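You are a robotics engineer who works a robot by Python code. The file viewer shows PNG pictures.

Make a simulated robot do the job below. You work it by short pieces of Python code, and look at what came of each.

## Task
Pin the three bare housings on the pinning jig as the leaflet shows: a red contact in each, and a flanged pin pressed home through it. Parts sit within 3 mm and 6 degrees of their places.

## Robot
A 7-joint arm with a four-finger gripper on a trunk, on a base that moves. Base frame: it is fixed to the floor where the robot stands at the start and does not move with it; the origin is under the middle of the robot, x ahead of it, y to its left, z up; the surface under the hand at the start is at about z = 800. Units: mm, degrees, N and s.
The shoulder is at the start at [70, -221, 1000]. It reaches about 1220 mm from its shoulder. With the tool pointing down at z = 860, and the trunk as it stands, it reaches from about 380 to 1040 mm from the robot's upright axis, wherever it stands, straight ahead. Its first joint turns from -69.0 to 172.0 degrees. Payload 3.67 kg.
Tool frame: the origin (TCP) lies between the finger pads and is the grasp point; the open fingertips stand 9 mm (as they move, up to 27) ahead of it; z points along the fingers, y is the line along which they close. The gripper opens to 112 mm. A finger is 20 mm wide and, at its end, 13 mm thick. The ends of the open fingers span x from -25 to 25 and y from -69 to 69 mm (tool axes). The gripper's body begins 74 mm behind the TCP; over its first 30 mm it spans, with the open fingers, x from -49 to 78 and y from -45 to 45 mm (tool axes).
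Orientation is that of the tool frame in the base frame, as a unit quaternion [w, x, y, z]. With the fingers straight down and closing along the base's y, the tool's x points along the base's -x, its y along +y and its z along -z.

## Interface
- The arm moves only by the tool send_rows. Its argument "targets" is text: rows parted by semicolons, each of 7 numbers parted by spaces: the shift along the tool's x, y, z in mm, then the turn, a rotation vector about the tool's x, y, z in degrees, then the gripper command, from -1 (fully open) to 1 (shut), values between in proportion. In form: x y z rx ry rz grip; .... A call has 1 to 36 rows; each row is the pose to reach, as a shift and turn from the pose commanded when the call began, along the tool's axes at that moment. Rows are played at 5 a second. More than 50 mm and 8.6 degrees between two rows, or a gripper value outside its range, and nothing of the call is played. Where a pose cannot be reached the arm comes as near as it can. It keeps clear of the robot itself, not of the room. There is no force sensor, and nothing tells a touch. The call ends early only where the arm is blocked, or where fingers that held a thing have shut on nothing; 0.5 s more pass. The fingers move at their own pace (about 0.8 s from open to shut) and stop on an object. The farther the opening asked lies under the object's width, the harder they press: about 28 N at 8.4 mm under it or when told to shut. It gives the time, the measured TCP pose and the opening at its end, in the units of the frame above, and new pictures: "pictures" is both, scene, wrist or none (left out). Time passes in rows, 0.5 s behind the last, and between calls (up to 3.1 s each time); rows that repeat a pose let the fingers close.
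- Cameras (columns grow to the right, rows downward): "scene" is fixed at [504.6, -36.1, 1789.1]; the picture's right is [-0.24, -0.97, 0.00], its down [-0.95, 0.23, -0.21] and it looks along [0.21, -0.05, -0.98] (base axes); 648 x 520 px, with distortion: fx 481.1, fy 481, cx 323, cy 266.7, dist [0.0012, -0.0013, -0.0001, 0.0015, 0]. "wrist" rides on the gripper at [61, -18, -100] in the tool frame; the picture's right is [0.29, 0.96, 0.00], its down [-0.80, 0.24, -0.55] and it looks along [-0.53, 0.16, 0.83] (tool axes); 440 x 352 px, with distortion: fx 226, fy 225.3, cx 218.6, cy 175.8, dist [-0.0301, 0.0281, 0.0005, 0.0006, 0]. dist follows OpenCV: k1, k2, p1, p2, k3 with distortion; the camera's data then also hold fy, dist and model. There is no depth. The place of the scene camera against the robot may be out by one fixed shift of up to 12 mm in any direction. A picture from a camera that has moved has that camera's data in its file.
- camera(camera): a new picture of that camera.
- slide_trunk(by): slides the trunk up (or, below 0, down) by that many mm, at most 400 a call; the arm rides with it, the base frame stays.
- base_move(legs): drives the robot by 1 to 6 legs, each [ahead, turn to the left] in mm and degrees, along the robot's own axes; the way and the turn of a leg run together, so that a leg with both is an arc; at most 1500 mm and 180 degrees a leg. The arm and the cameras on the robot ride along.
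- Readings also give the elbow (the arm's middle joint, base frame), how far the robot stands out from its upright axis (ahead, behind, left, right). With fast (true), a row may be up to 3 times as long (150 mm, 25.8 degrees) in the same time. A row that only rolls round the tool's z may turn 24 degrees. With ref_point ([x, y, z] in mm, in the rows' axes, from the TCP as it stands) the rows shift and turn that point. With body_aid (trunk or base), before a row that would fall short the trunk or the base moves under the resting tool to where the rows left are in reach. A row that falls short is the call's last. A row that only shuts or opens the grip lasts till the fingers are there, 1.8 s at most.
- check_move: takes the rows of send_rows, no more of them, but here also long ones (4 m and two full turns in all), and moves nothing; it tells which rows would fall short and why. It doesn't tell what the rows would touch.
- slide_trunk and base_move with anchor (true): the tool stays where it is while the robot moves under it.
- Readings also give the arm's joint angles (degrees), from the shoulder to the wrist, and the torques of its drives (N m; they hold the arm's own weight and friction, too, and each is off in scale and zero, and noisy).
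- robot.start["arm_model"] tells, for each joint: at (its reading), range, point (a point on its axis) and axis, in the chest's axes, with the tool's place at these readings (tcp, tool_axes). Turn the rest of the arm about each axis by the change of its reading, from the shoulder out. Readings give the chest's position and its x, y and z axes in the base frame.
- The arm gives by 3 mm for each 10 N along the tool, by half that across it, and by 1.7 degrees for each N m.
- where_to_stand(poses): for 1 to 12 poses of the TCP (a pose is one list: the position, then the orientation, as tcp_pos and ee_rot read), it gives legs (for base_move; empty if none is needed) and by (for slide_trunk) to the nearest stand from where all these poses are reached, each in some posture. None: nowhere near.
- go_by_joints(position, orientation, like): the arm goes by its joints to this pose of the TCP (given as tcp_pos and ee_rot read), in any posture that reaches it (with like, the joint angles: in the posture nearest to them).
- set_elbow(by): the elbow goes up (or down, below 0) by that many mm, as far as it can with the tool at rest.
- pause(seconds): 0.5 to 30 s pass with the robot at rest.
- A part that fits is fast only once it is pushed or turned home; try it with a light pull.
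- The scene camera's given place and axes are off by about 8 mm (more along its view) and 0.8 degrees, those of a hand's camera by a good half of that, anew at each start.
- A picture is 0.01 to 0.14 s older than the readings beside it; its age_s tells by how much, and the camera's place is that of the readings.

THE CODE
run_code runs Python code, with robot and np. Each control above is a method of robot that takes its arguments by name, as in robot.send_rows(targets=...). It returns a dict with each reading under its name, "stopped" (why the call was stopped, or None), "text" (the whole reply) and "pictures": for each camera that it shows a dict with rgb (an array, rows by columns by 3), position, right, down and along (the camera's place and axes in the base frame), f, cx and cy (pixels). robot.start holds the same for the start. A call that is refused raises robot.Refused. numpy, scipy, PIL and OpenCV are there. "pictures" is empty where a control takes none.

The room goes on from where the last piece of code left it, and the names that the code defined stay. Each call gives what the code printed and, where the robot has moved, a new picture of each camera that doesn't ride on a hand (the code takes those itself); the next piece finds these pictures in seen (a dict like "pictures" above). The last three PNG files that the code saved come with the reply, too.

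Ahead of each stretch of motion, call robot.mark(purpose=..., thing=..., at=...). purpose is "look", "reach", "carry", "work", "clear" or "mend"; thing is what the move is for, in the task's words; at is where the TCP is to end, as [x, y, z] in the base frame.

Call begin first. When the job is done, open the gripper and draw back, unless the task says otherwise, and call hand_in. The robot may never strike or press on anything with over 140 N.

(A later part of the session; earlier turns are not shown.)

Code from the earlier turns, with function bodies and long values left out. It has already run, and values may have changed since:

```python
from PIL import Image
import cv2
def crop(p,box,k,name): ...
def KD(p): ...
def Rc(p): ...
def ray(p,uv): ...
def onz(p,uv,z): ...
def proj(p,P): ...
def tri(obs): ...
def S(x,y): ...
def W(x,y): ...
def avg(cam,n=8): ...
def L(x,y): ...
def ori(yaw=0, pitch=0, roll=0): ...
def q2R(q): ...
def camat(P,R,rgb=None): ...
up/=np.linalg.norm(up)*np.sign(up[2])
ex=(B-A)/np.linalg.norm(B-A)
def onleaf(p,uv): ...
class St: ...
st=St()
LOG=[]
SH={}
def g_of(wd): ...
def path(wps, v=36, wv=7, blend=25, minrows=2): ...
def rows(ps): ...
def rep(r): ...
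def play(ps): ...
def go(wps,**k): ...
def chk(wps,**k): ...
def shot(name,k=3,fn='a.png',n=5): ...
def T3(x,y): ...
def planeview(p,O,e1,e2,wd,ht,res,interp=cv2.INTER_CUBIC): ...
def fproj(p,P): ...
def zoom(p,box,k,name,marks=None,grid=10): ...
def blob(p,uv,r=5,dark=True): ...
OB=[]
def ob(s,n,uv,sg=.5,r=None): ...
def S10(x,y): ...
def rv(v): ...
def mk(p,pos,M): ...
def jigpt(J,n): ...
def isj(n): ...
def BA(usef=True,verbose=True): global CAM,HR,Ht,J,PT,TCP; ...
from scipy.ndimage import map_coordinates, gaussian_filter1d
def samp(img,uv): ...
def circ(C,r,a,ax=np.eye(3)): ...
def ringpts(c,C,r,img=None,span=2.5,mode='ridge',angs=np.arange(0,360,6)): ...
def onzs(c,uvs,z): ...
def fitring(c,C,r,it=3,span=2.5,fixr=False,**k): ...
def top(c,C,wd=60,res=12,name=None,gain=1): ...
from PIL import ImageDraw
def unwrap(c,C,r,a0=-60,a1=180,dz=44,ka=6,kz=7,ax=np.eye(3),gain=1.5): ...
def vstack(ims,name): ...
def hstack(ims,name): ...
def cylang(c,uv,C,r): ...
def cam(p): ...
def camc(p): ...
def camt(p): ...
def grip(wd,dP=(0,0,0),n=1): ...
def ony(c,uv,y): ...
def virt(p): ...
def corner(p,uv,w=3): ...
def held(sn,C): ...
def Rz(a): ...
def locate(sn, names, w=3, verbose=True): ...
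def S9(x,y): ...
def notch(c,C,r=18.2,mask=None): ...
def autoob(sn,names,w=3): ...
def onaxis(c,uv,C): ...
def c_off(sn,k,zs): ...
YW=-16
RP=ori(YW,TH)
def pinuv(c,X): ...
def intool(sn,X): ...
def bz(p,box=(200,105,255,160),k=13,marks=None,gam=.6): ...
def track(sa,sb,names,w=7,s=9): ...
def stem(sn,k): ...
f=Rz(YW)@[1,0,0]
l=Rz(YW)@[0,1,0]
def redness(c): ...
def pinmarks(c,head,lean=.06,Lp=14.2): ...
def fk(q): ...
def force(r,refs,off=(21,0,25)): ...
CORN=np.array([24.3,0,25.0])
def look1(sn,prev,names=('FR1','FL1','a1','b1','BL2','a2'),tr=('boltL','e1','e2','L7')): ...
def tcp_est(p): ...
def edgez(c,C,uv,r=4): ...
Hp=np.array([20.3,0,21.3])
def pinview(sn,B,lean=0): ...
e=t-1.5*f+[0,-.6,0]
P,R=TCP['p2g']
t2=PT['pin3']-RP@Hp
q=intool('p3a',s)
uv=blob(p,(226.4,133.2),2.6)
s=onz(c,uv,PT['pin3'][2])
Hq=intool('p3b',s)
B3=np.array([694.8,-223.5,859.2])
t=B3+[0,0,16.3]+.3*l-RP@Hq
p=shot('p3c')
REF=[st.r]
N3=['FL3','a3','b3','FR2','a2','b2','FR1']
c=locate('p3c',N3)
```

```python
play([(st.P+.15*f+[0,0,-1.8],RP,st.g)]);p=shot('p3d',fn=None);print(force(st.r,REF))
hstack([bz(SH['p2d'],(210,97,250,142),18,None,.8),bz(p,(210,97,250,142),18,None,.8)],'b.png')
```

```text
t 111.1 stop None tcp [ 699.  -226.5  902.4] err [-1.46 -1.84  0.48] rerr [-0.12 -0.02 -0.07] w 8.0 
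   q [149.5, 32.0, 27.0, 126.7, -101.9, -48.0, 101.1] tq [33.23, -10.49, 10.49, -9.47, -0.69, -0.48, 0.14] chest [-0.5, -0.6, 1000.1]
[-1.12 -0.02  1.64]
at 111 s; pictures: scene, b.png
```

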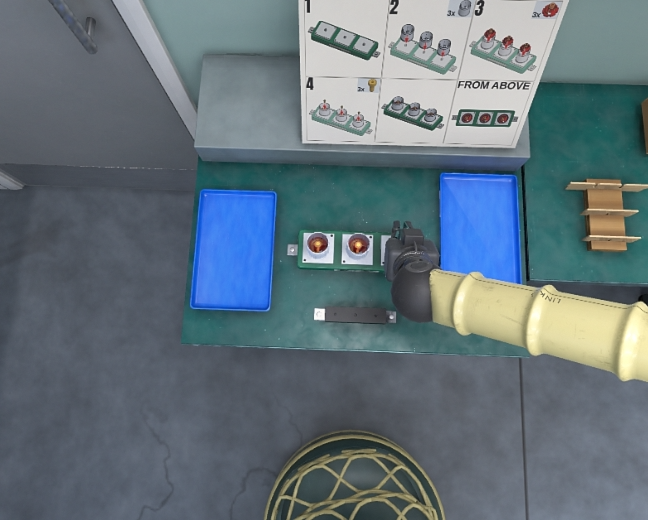

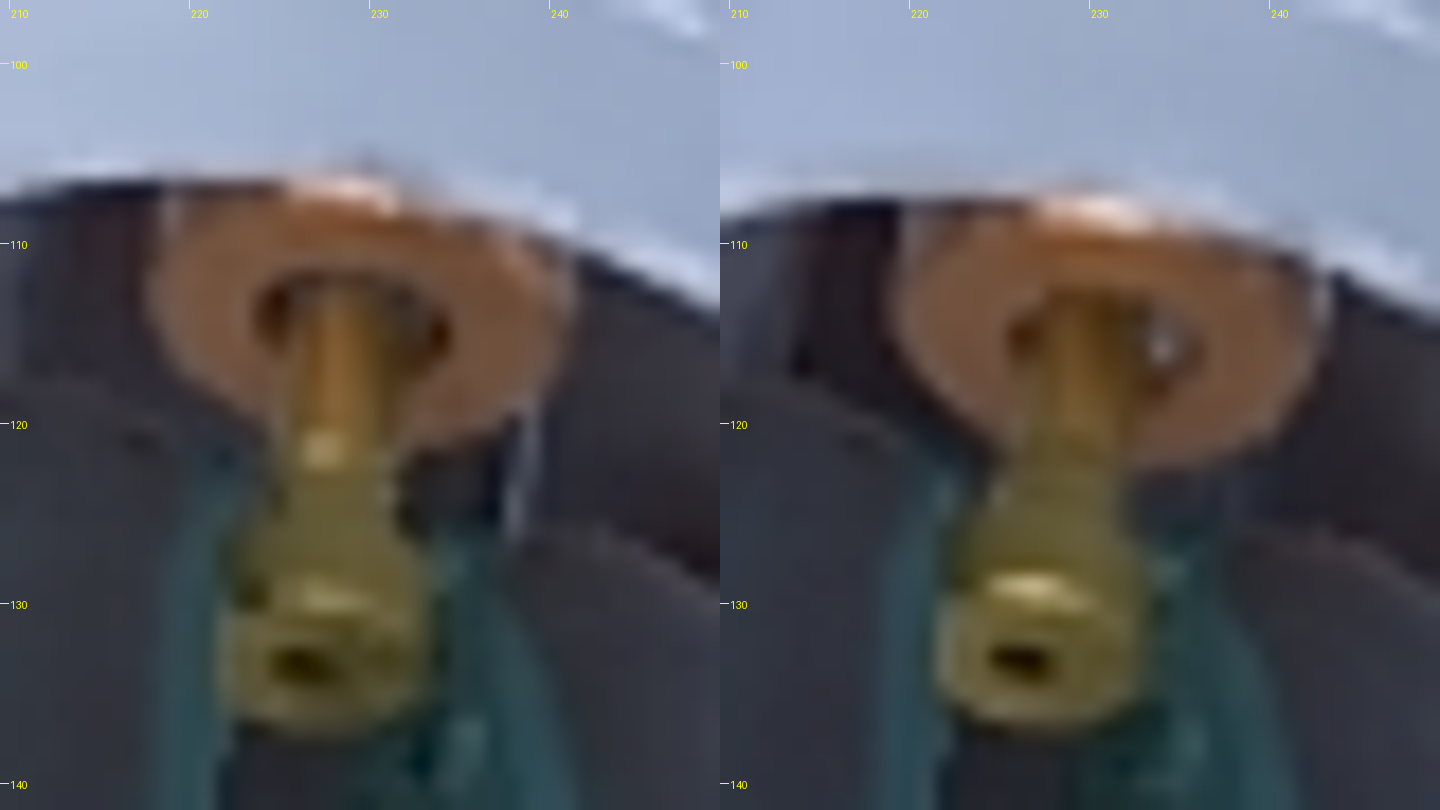

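```python
robot.mark(purpose='work',thing='flanged pin',at=list(st.P+[0,0,-3]))
a=st.P+.6*l+.3*f
play([(a+[0,0,-1],RP,st.g),(a+[0,0,-3.2],RP,st.g),(a+[0,0,-4.8],RP,st.g)]);p=shot('p3e',fn=None);print(force(st.r,REF))
hstack([bz(SH['p2e'],(210,97,250,142),18,None,.8),bz(p,(210,97,250,142),18,None,.8)],'b.png')
```

```text
t 112.0 stop None tcp [ 700.7 -224.7  899.4] err [-0.22 -0.53  2.28] rerr [-0.21  0.36  0.  ] w 8.0 
   q [149.1, 31.6, 27.0, 126.5, -101.9, -47.9, 101.2] tq [31.29, -10.38, 10.89, -9.96, -0.64, 0.32, 0.17] chest [-0.9, -0.6, 1000.1]
[-2.71 -3.16  5.23]
at 112 s; pictures: scene, b.png
```

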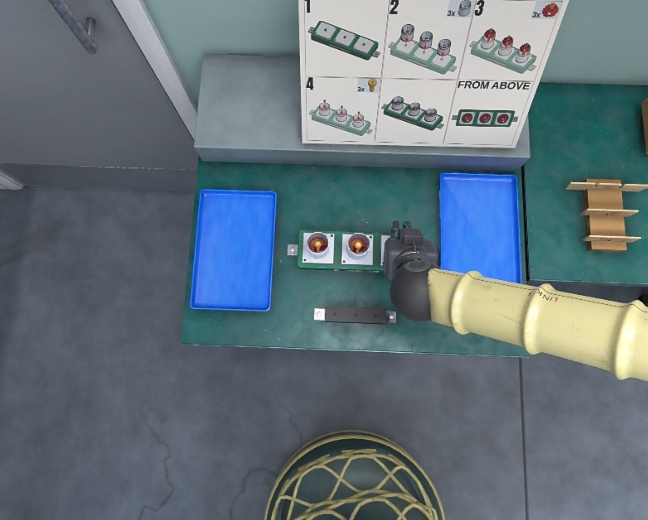

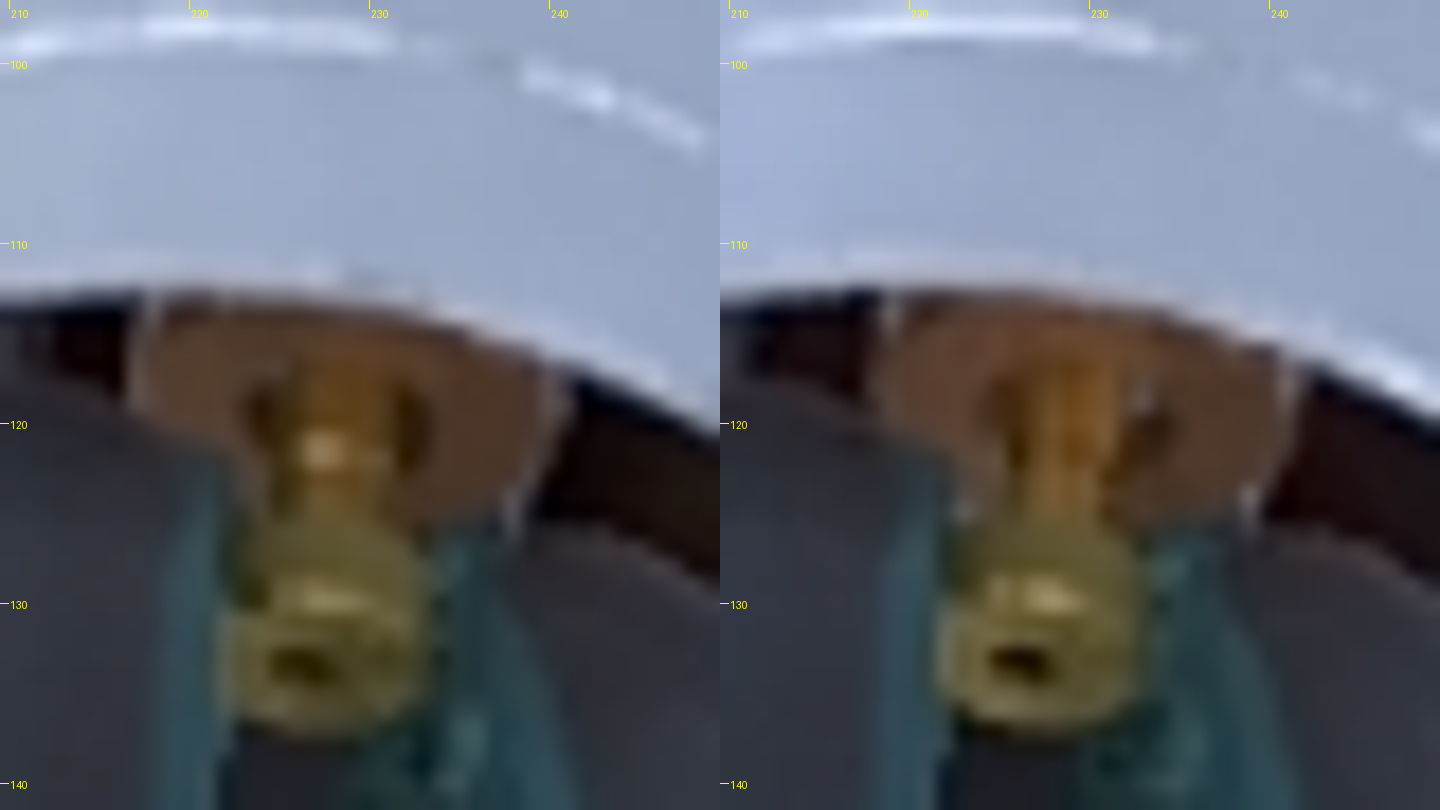

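```python
grip(12.5,dP=np.array([0,0,1.7])-.5*l-.5*f)
t=np.array([B3[0],B3[1]+.3,869.3])-RP@CORN
go([(st.P+[0,0,7],None,None,5),(t+[0,0,3.8],None,None,5)])
grip(0);p=shot('p3f',fn=None);REF=[LOG[-1][3],LOG[-2][3]]
c=locate('p3f',['a3','b3','FR2','a2','b2'])
P,R=TCP['p3f'];print(P+R@CORN)
hstack([bz(SH['p2f'],(205,90,255,140),14),bz(p,(205,90,255,140),14)],'b.png')
```

```text
t 112.6 stop None tcp [ 700.4 -225.   899.2] err [ 0.1  -0.49  0.38] rerr [0.24 0.18 0.03] w 12.4 
   q [149.2, 32.0, 27.0, 126.6, -102.1, -47.6, 101.4] tq [32.69, -9.77, 11.41, -9.89, -0.72, -0.22, 0.03] chest [-0.6, -0.6, 1000.0]
t 113.8 stop None tcp [ 700.9 -224.3  907.1] err [ 0.75  0.43 -0.42] rerr [0.24 0.18 0.03] w 12.4 
   q [150.0, 32.1, 27.0, 126.5, -100.9, -47.7, 100.3] tq [32.2, -10.1, 11.18, -10.28, -0.6, -0.45, 0.15] chest [-0.7, -0.5, 1000.0]
t 114.3 stop None tcp [ 701.3 -223.8  906.9] err [ 1.15  0.93 -0.62] rerr [0.35 0.17 0.07] w 0.0 
   q [150.0, 32.0, 27.1, 126.4, -100.9, -47.6, 100.4] tq [32.68, -10.08, 10.89, -10.32, -0.82, -0.31, 0.03] chest [-0.6, -0.7, 1000.0]
a3 [-0.8  2.5] b3 [-0.6  1.8] FR2 [-1.1  1.3] a2 [-0.6  1.9] b2 [-0.7  1.3] 
p3f tcp [ 700.08 -224.2   905.85] vs cmd [-0.07  0.53 -1.67] [ 0.14  0.04 -0.03] rms 0.84
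[ 694.7  -222.58  871.44]
at 114 s; pictures: scene, b.png
```

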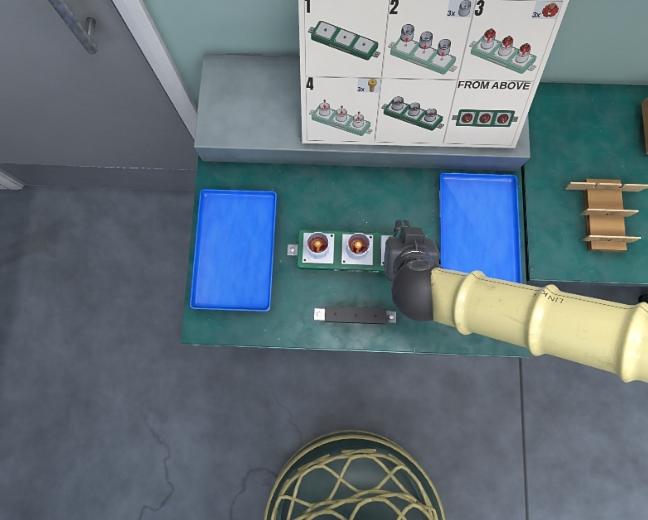

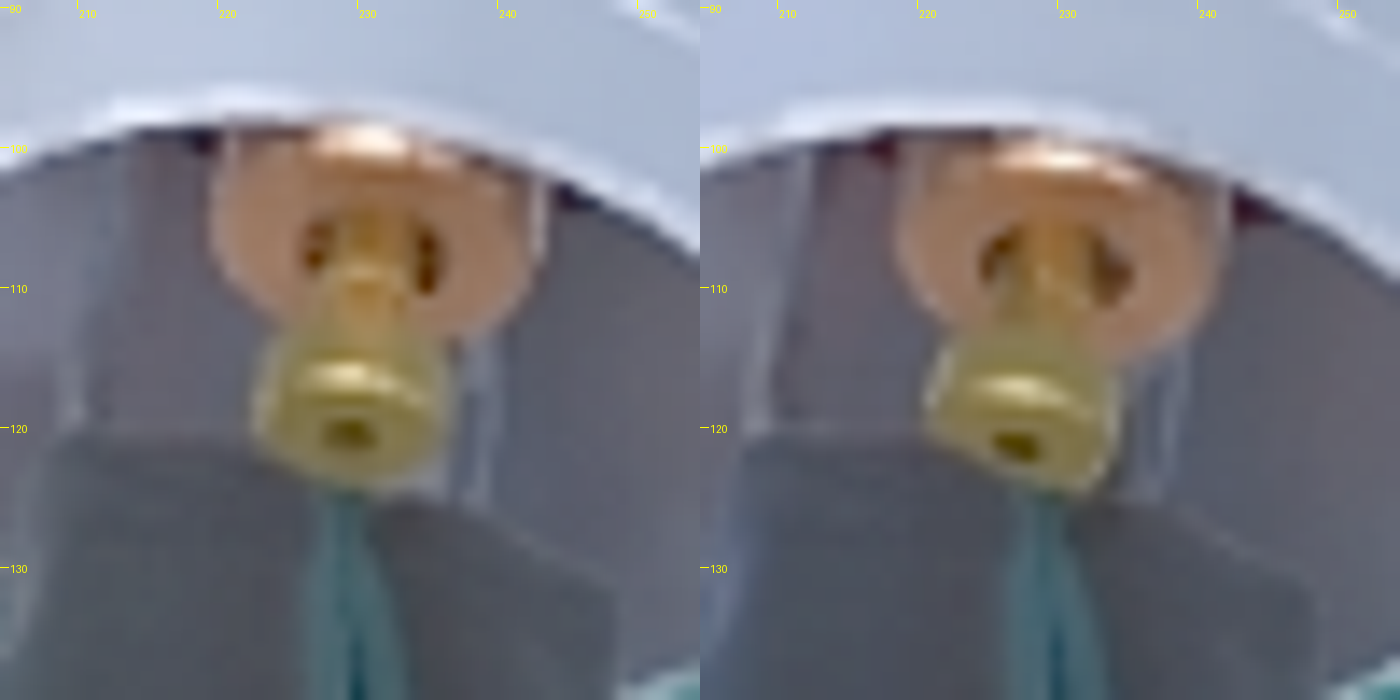

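```python
e=t-.7*f-1.3*l;e[2]=885
go([(t-.2*f-.9*l+[0,0,1.5],None,None,3),(e,None,None,3)]);p=shot('p3g',fn=None);print(force(st.r,REF))
c=locate('p3g',['a3','b3','FR2','a2','b2']);P,R=TCP['p3g'];print(P+R@CORN)
hstack([bz(SH['p2g'],(205,100,250,140),16,None,.7),bz(p,(205,100,250,140),16,None,.7)],'a.png')
```

```text
t 116.6 stop None tcp [ 698.7 -225.6  898.2] err [-0.42  0.19 13.2 ] rerr [ 0.27 -0.41  0.08] w 0.0 
   q [148.9, 32.2, 27.0, 126.8, -103.3, -47.6, 102.3] tq [8.77, -10.61, 0.13, 3.25, 2.89, 1.05, 0.11] chest [-2.7, 0.2, 1000.3]
[ 2.32 -1.73 36.79]
a3 [-0.1 -0.3] b3 [-0.3  0.1] FR2 [-0.4 -1.3] a2 [ 0.3 -0.2] b2 [-0.2 -0.1] 
p3g tcp [ 699.13 -224.74  896.92] vs cmd [ 0.02  1.05 11.92] [ 0.29 -0.4   0.04] rms 0.68
[ 694.02 -223.04  862.47]
at 117 s; pictures: scene, a.png
```

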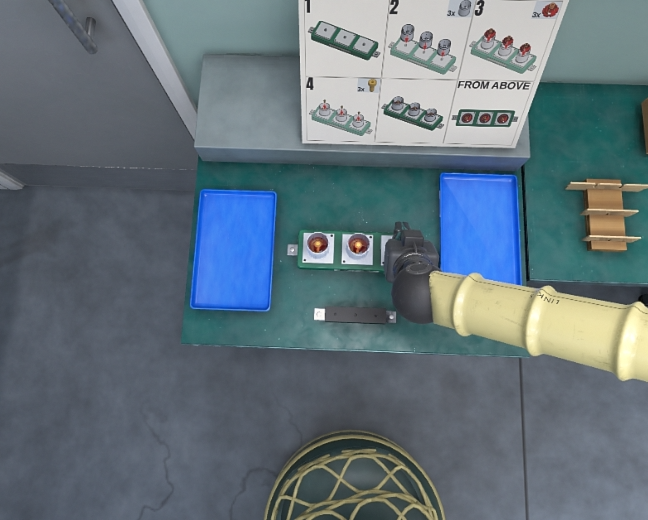

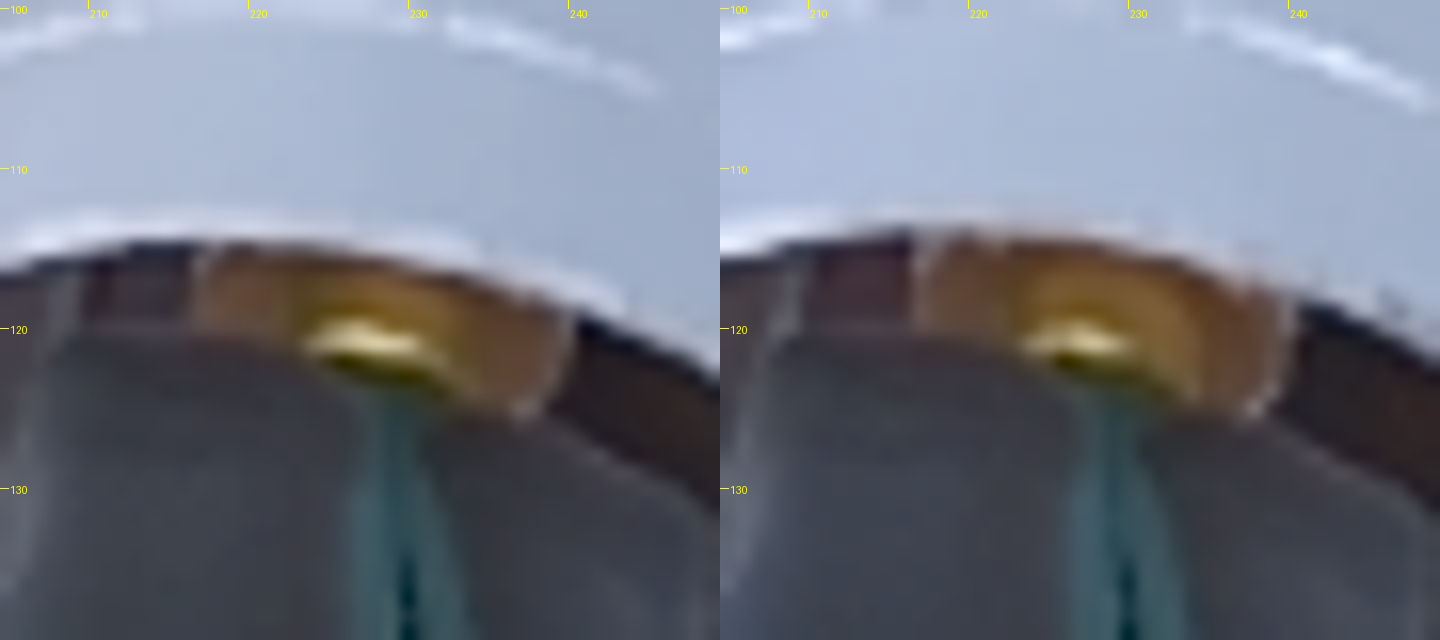

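```python
robot.mark(purpose='clear',thing='flanged pin',at=[640,-330,1060])
go([(t-.4*f-.9*l+[0,0,22],None,None,10),((724,-185,955),ori(-16,5),-1,20)],wv=6.5);p=shot('fin')
c=locate('fin',['FR3','FL3','a3','FR2','FL2','a2','FR1','a1','FL1','BL3'])
ims=[];un=[]
for k in(1,2,3):
    o=jigpt(J,'o%d'%k);r_=fitring(c,o+[0,0,43.1],21,span=2);print(k,r_[0]-o,r_[1:3])
    ims.append(planeview(c,[r_[0][0],r_[0][1],843],-Rz(J[2])[:,1],-Rz(J[2])[:,0],56,56,9));un.append(unwrap(c,r_[0],19.5,-120,120,gain=1.3))
hstack(ims,'b.png');vstack(un,'c.png')
```

```text
t 119.2 stop None tcp [ 724.7 -184.7  955.1] err [0.7 0.3 0.1] rerr [-0.13 -0.19 -0.  ] w 111.8 
   q [142.0, 32.7, 39.4, 106.0, -56.2, -65.4, 63.8] tq [39.87, -8.24, 13.0, -10.48, -0.22, -0.09, 0.16] chest [0.4, -0.2, 999.7]
FR3 [ 0.4 -0.9] FL3 [ 0.1 -0.7] a3 [ 0.1 -0.8] FR2 [ 0.1 -0.8] FL2 [ 0.3 -0.8] a2 [ 0.2 -0.4] FR1 [ 0.3 -1. ] a1 [ 0.7 -0.3] FL1 [ 0.6 -0.7] BL3 [-0.  -0.5] 
fin tcp [ 724.91 -184.75  955.  ] vs cmd [ 0.91  0.25 -0.  ] [-0.1  -0.07  0.  ] rms 0.44
1 [ 0.    0.92 43.1 ] (np.float64(20.892223284400167), np.float64(0.07583463390386314))
2 [ 0.9   0.24 43.1 ] (np.float64(20.873168136503892), np.float64(0.044408346863839654))
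3 [ 0.56 -0.95 43.1 ] (np.float64(20.872644686555738), np.float64(0.04769595878319777))
at 119 s; pictures: scene, a.png, b.png, c.png
```

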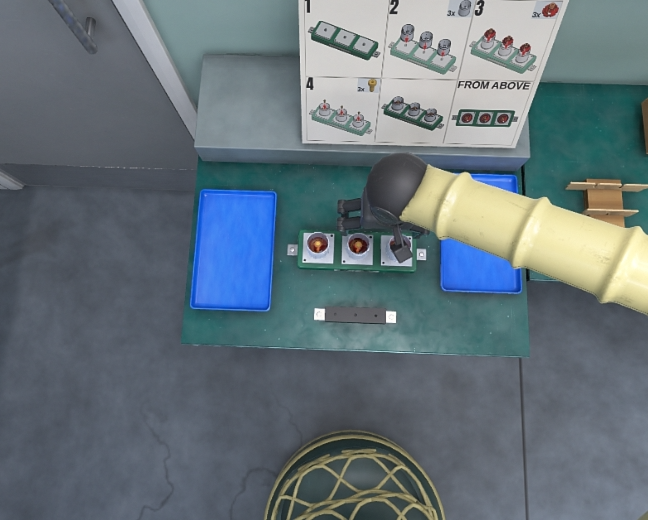

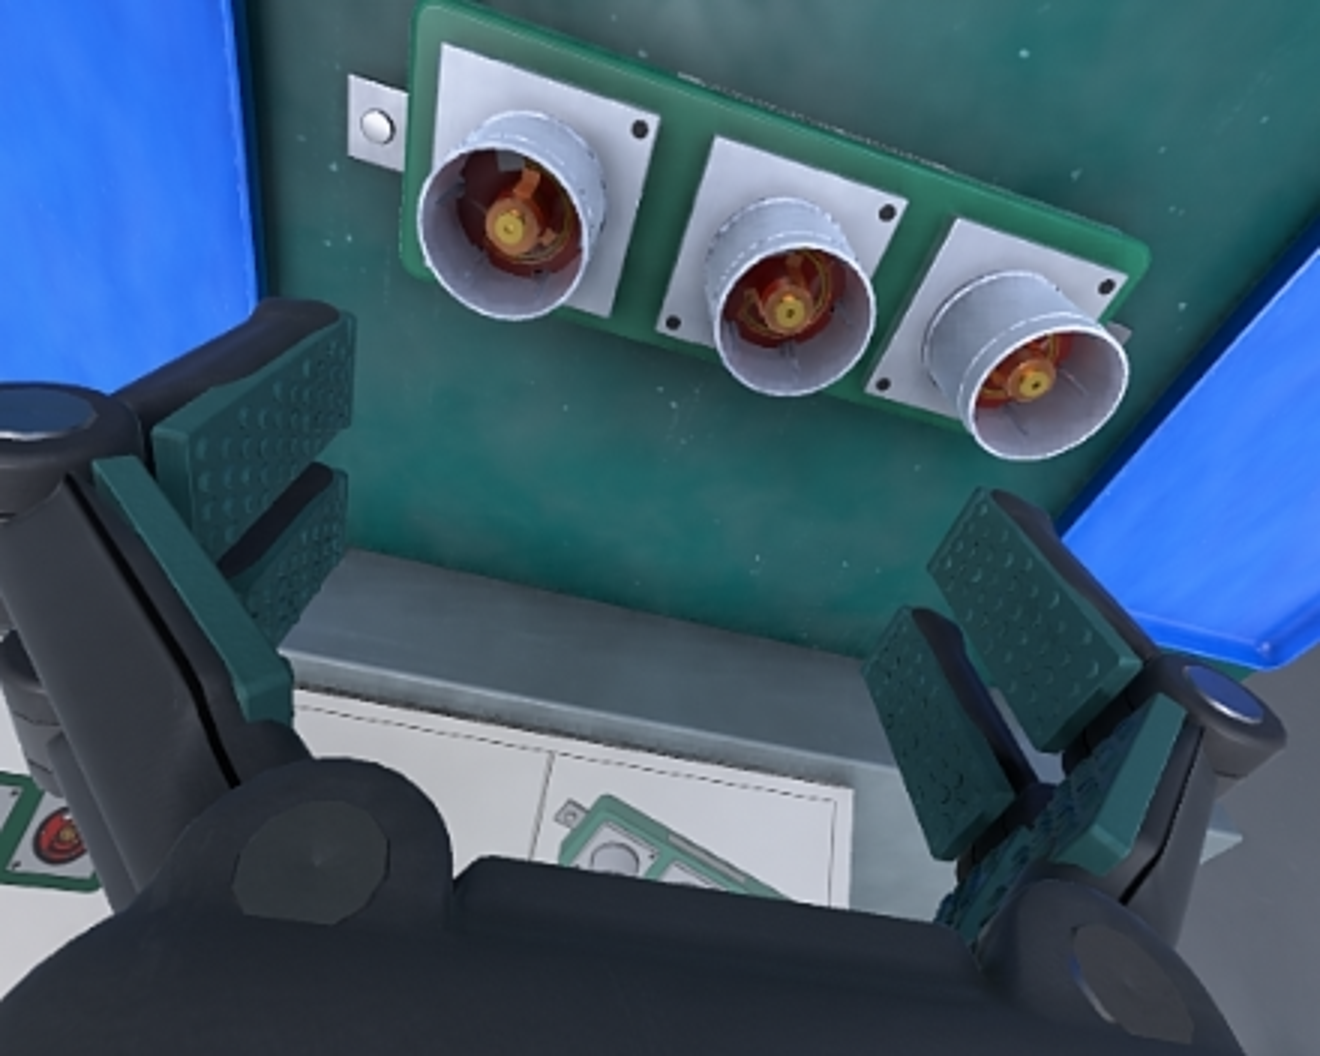

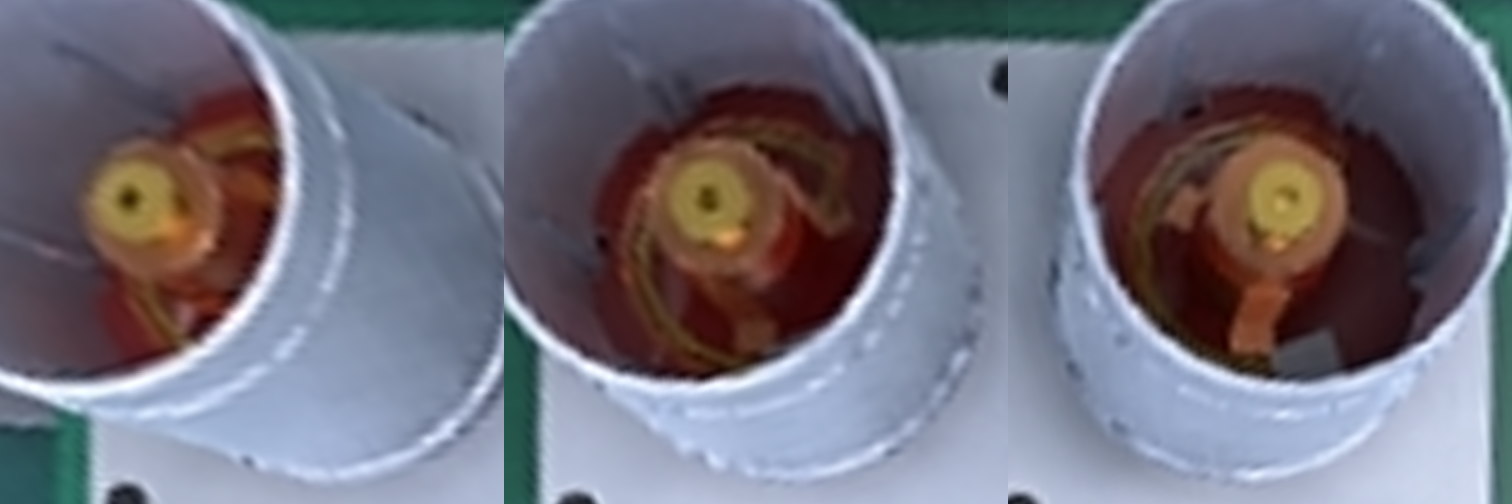

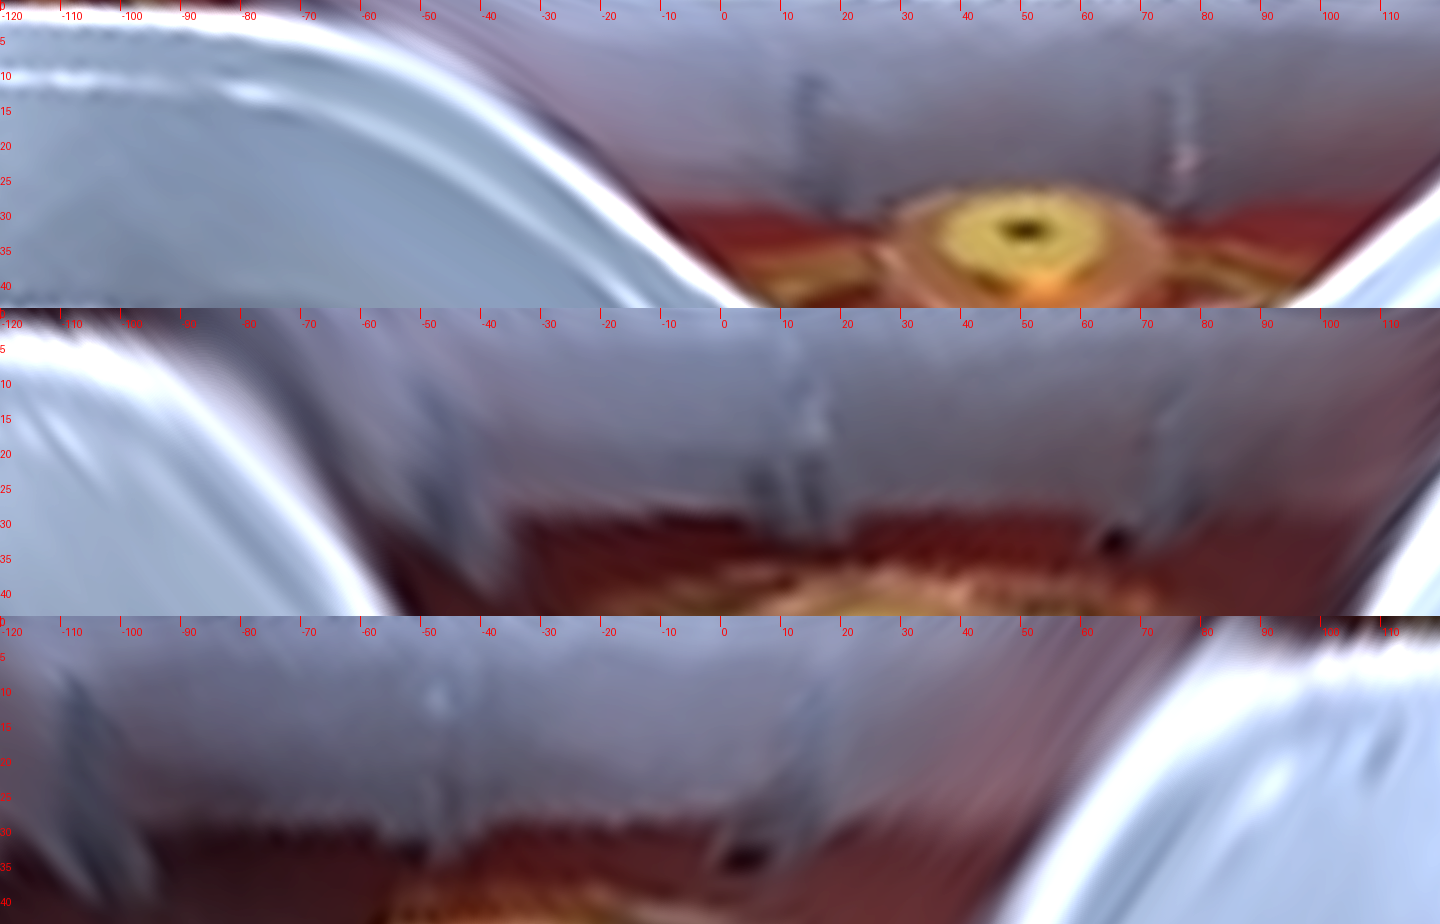

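```python
ims=[]
for k,uvp in((1,(1037,383)),(2,(790,313)),(3,(508,229))):
    o=jigpt(J,'o%d'%k);r_=fitring(c,o+[0,0,42.5],21,span=2)[0]
    print(k,'rim',r_-o,'pin top',onaxis(c,T3(*uvp),r_)-o)
    C=np.array([r_[0],r_[1],841.3])
    a=np.radians(np.arange(-130,150,.2));rr=np.arange(22,13,-.04);Aa,Rr=np.meshgrid(a,rr)
    uv=fproj(c,(C+np.stack([Rr*np.cos(Aa),Rr*np.sin(Aa),0*Aa],-1)).reshape(-1,3)).reshape(Aa.shape+(2,)).astype(np.float32)
    im=cv2.remap(c['rgb'],uv[...,0],uv[...,1],cv2.INTER_CUBIC).astype(float)
    sat=(im[...,0]-im[...,1])/(im[...,0]+im[...,1]+10)
    im=Image.fromarray(np.clip(sat*450,0,255).astype(np.uint8)).convert('RGB');d=ImageDraw.Draw(im)
    for x in np.arange(-105.8,150,60):
        d.line([(x+130)*5,0,(x+130)*5,225],fill='red')
        for s_ in(-9,9): d.line([(x+s_+130)*5,0,(x+s_+130)*5,225],fill='green')
    ims.append(im)
vstack(ims,'a.png')
```

```text
1 rim [ 0.31  1.29 42.5 ] pin top [-0.26  1.75 34.68]
2 rim [ 1.13  0.35 42.5 ] pin top [ 1.1   0.41 34.52]
3 rim [ 0.73 -1.09 42.5 ] pin top [ 0.64 -1.18 35.22]
at 119 s; pictures: a.png
```

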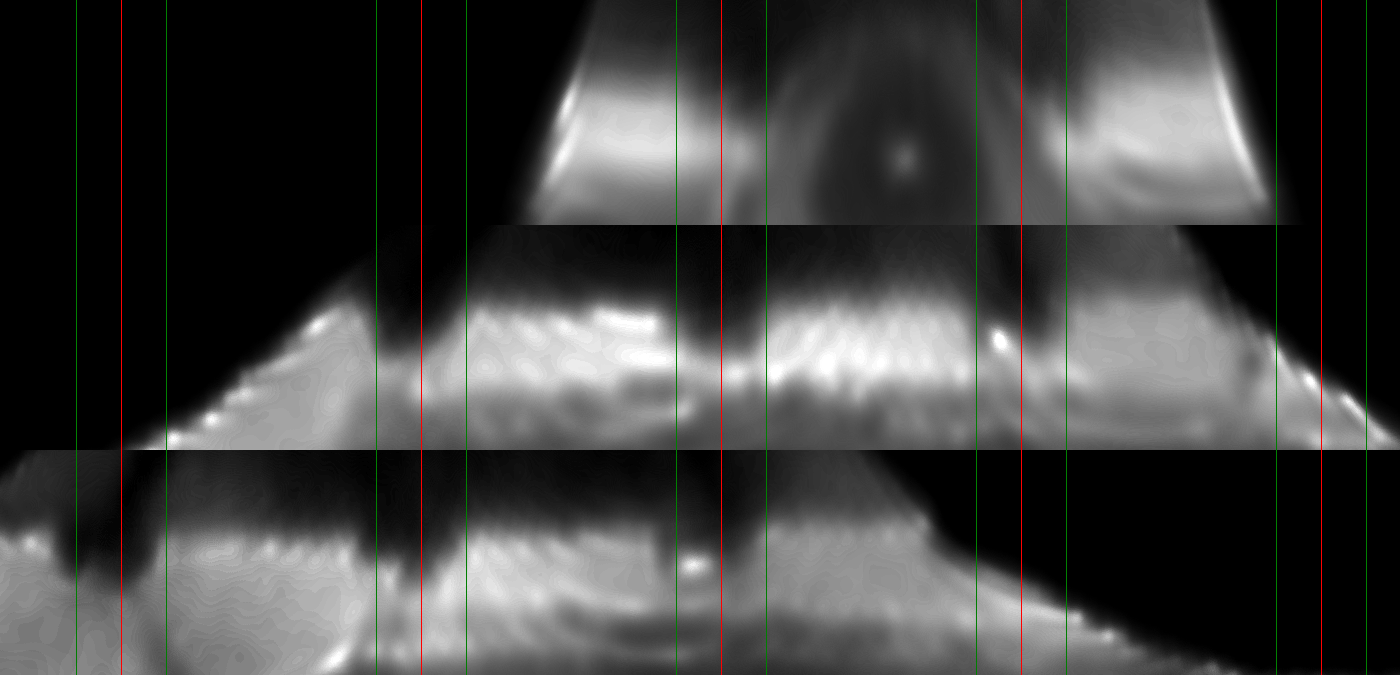

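```python
robot.mark(purpose='clear',thing='pinning jig',at=[765,-85,1000])
go([((765,-85,1000),ori(-16,0),-1,26)]);p=shot('fin2')
c=locate('fin2',['FR2','FL2','a2','FR1','a1','FL1','b1','BL1','BR1','BL2'])
o=jigpt(J,'o1');r_=fitring(c,o+[0,0,42.8],21,span=2);print(r_[0]-o,r_[1:3])
im=c['rgb'].astype(float);sat=(im[...,0]-im[...,1])/(im[...,0]+im[...,1]+10)
a=np.arange(0,360,.5)
for z in(840.5,841.5):
    v=samp(sat,fproj(c,circ([r_[0][0],r_[0][1],z],18.2,a)));v=v-gaussian_filter1d(v,60,mode='wrap')
    print((np.degrees(np.angle(-(v*np.exp(6j*np.radians(a))).sum()))/6)%60-14.2)
Image.fromarray(np.clip(planeview(c,[r_[0][0],r_[0][1],842],-Rz(J[2])[:,1],-Rz(J[2])[:,0],70,70,12)*1.4,0,255).astype(np.uint8)).save('b.png')
```

```text
t 121.1 stop None tcp [765.2 -85.4 998.8] err [ 0.2 -0.4 -1.2] rerr [-0.13 -0.1   0.02] w 111.8 
   q [136.9, 22.9, 46.4, 93.0, -46.8, -72.6, 62.1] tq [44.68, -1.43, 13.29, -12.32, -0.09, -0.14, 0.17] chest [0.9, -0.4, 1000.8]
FL2 [-2.1  2.2] a2 [-0.5 -2. ] FR1 [-0.1 -1.7] a1 [ 0.4 -1.7] FL1 [-1.2 -0. ] b1 [-0.2 -1.4] BL1 [-0.3 -1.4] BR1 [ 0.6 -2.1] BL2 [-0.4 -1.8] 
fin2 tcp [766.49 -84.84 999.66] vs cmd [ 1.49  0.16 -0.34] [-0.03 -0.09  0.01] rms 2.62
[-0.16  0.6  42.8 ] (np.float64(21.10640318703469), np.float64(0.06712913186130365))
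4.607395101568443
4.441975542990768
at 121 s; pictures: scene, a.png, b.png
```

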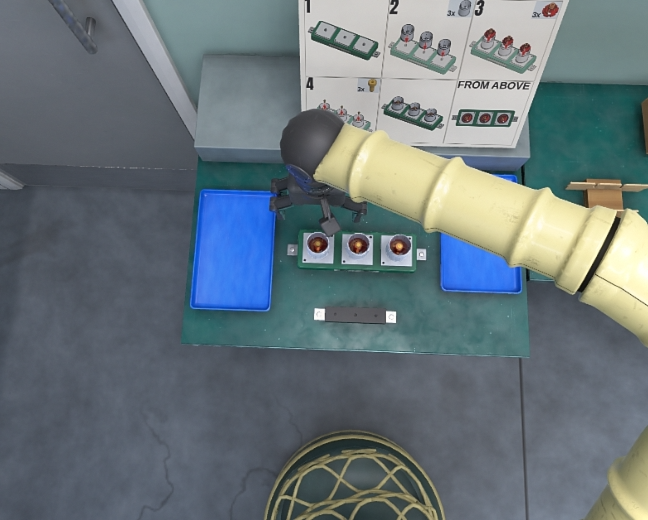

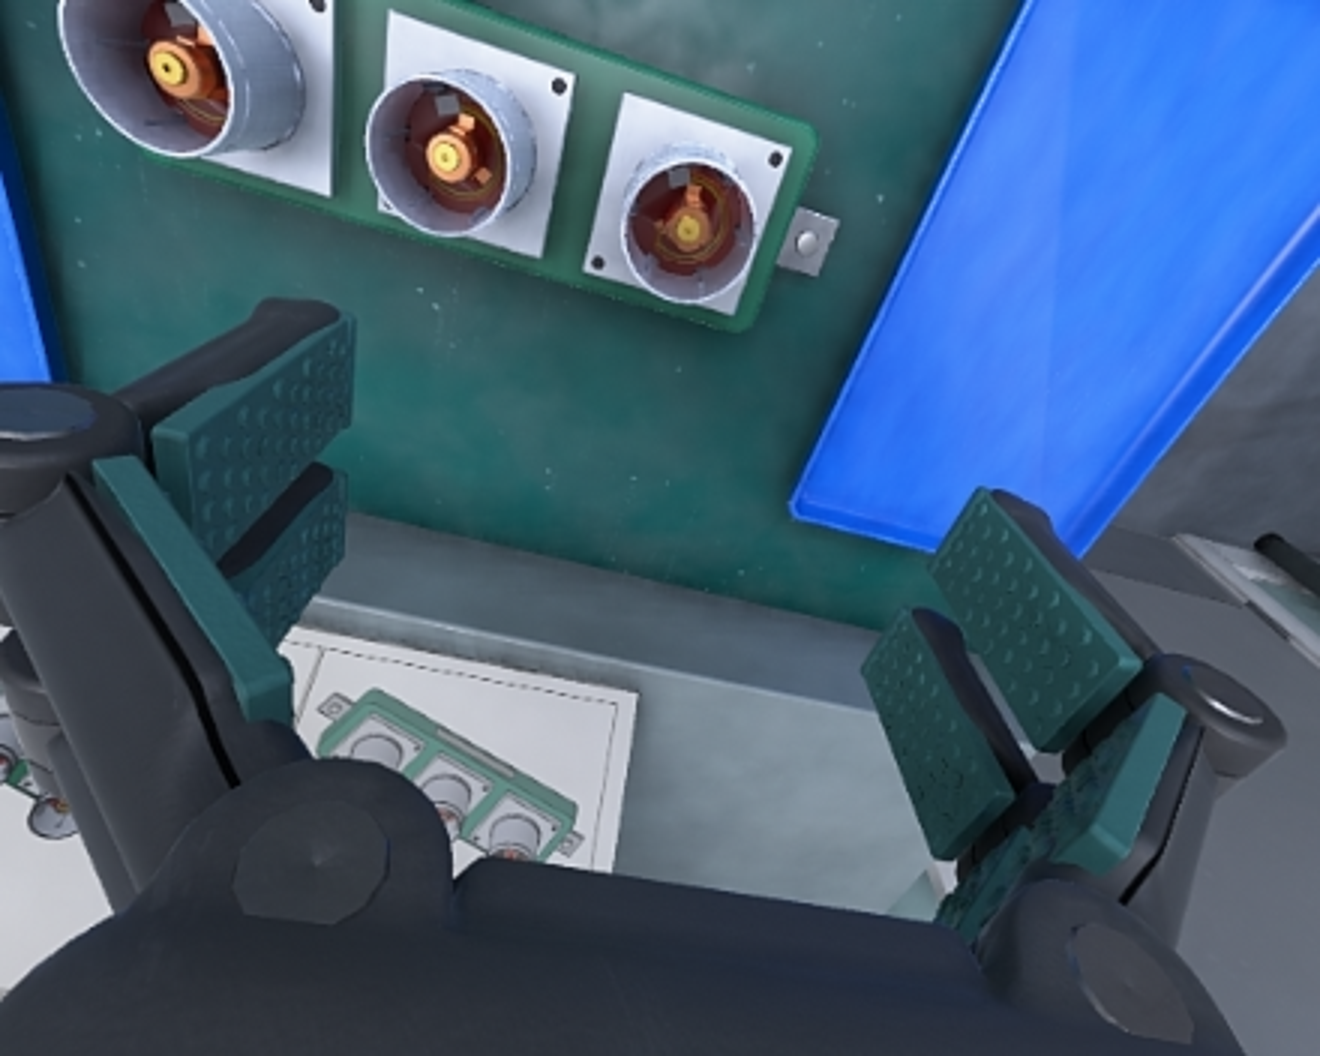

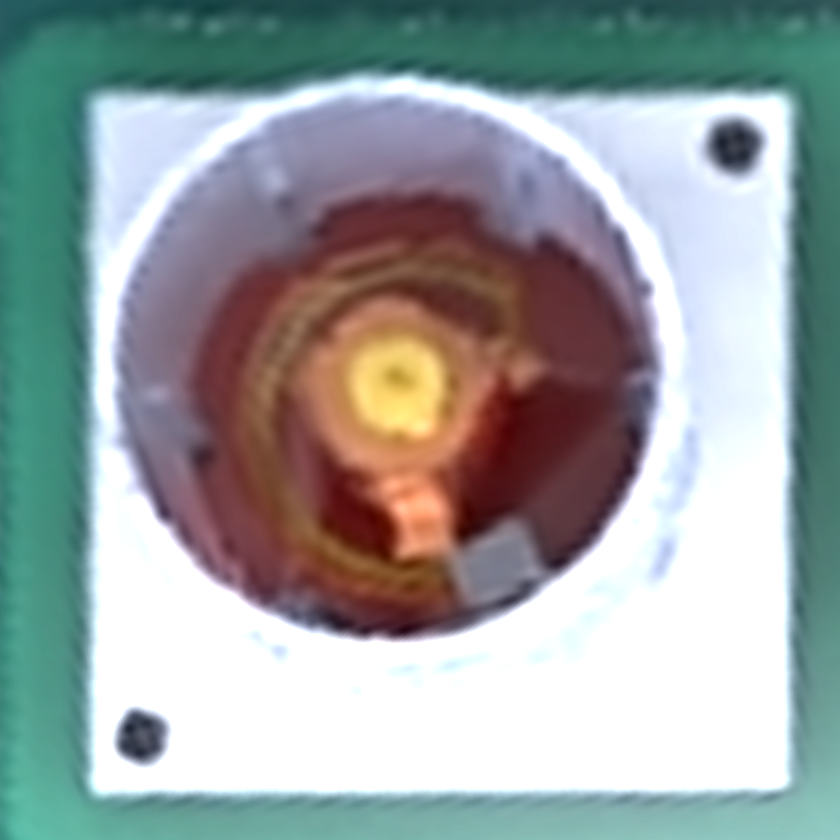

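```python
def cen(img,xy,r,thr=.5):
    x,y=xy;ys,xs=np.mgrid[:img.shape[0],:img.shape[1]]
    for i in range(4):
        m=np.hypot(xs-x,ys-y)<r;lo,hi=np.percentile(img[m],10),img[m].max();w_=np.clip((img-lo)/(hi-lo)-thr,0,.25)*m;x,y=(w_*xs).sum()/w_.sum(),(w_*ys).sum()/w_.sum()
    return np.array([x,y])
pl=SH['l1'];im=planeview(pl,onleaf(pl,T3(706,307)),ex,-up,130,50,12).astype(float)
sa=[cen(-im.mean(2),q,22) for q in[(205,441),(636,442),(1071,441)]];sb=[cen(-im.mean(2),q,22) for q in[(490,154),(923,153),(1357,150)]]
src=np.array(sa+sb);dst=np.array([[78*k-26,-26] for k in(-1,0,1)]+[[78*k+26,26] for k in(-1,0,1)],float)
Hm=cv2.findHomography(src,dst)[0]
for k,q in zip((-1,0,1),[(380,372),(815,372),(1247,369)]):
    m=cv2.perspectiveTransform(cen(im[...,2],q,26).reshape(1,1,2),Hm)[0,0]-[78*k,0];print('leaflet',np.degrees(np.arctan2(m[1],m[0])),np.hypot(*m))
OB[:]=[o for o in OB if (o[0],o[1]) not in [('fin2','FL2'),('fin2','FL1')]];c=locate('fin2',[])
for k,uvm,uvp in((1,(680,178),(688,230)),(2,(446,104),(444,158))):
    o=jigpt(J,'o%d'%k);r_=fitring(c,o+[0,0,43.1],21,span=2)[0]
    big=cv2.resize(c['rgb'],None,fx=3,fy=3,interpolation=cv2.INTER_CUBIC).astype(float)
    u=T3(*cen(np.minimum(big[...,2],big[int(uvm[1]),int(uvm[0]),2]),uvm,14))
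    for z in(842,844):
        m=(onz(c,u,z)-r_)@Rz(J[2]);print(k,z,np.degrees(np.arctan2(m[0],-m[1])),np.hypot(*m[:2]),r_-o)
```

```text
leaflet -64.49078713423357 14.345972661069712
leaflet -64.90559051101806 14.466215395055404
leaflet -64.99813110150271 14.278686575285597
fin2 tcp [766.61 -84.96 999.31] vs cmd [ 1.61  0.04 -0.69] [-0.04 -0.1   0.02] rms 0.85
1 842 -61.43520624525641 14.797589330171133 [-0.15  0.41 43.1 ]
1 844 -61.35114932524252 15.01018106995674 [-0.15  0.41 43.1 ]
2 842 -64.26502164973162 13.57998083523337 [ 0.71 -0.38 43.1 ]
2 844 -66.44693409513954 13.552282740545165 [ 0.71 -0.38 43.1 ]
at 121 s; pictures: none, as the robot has not moved
```

Request:
hand_in()

```text
Handed in.
```

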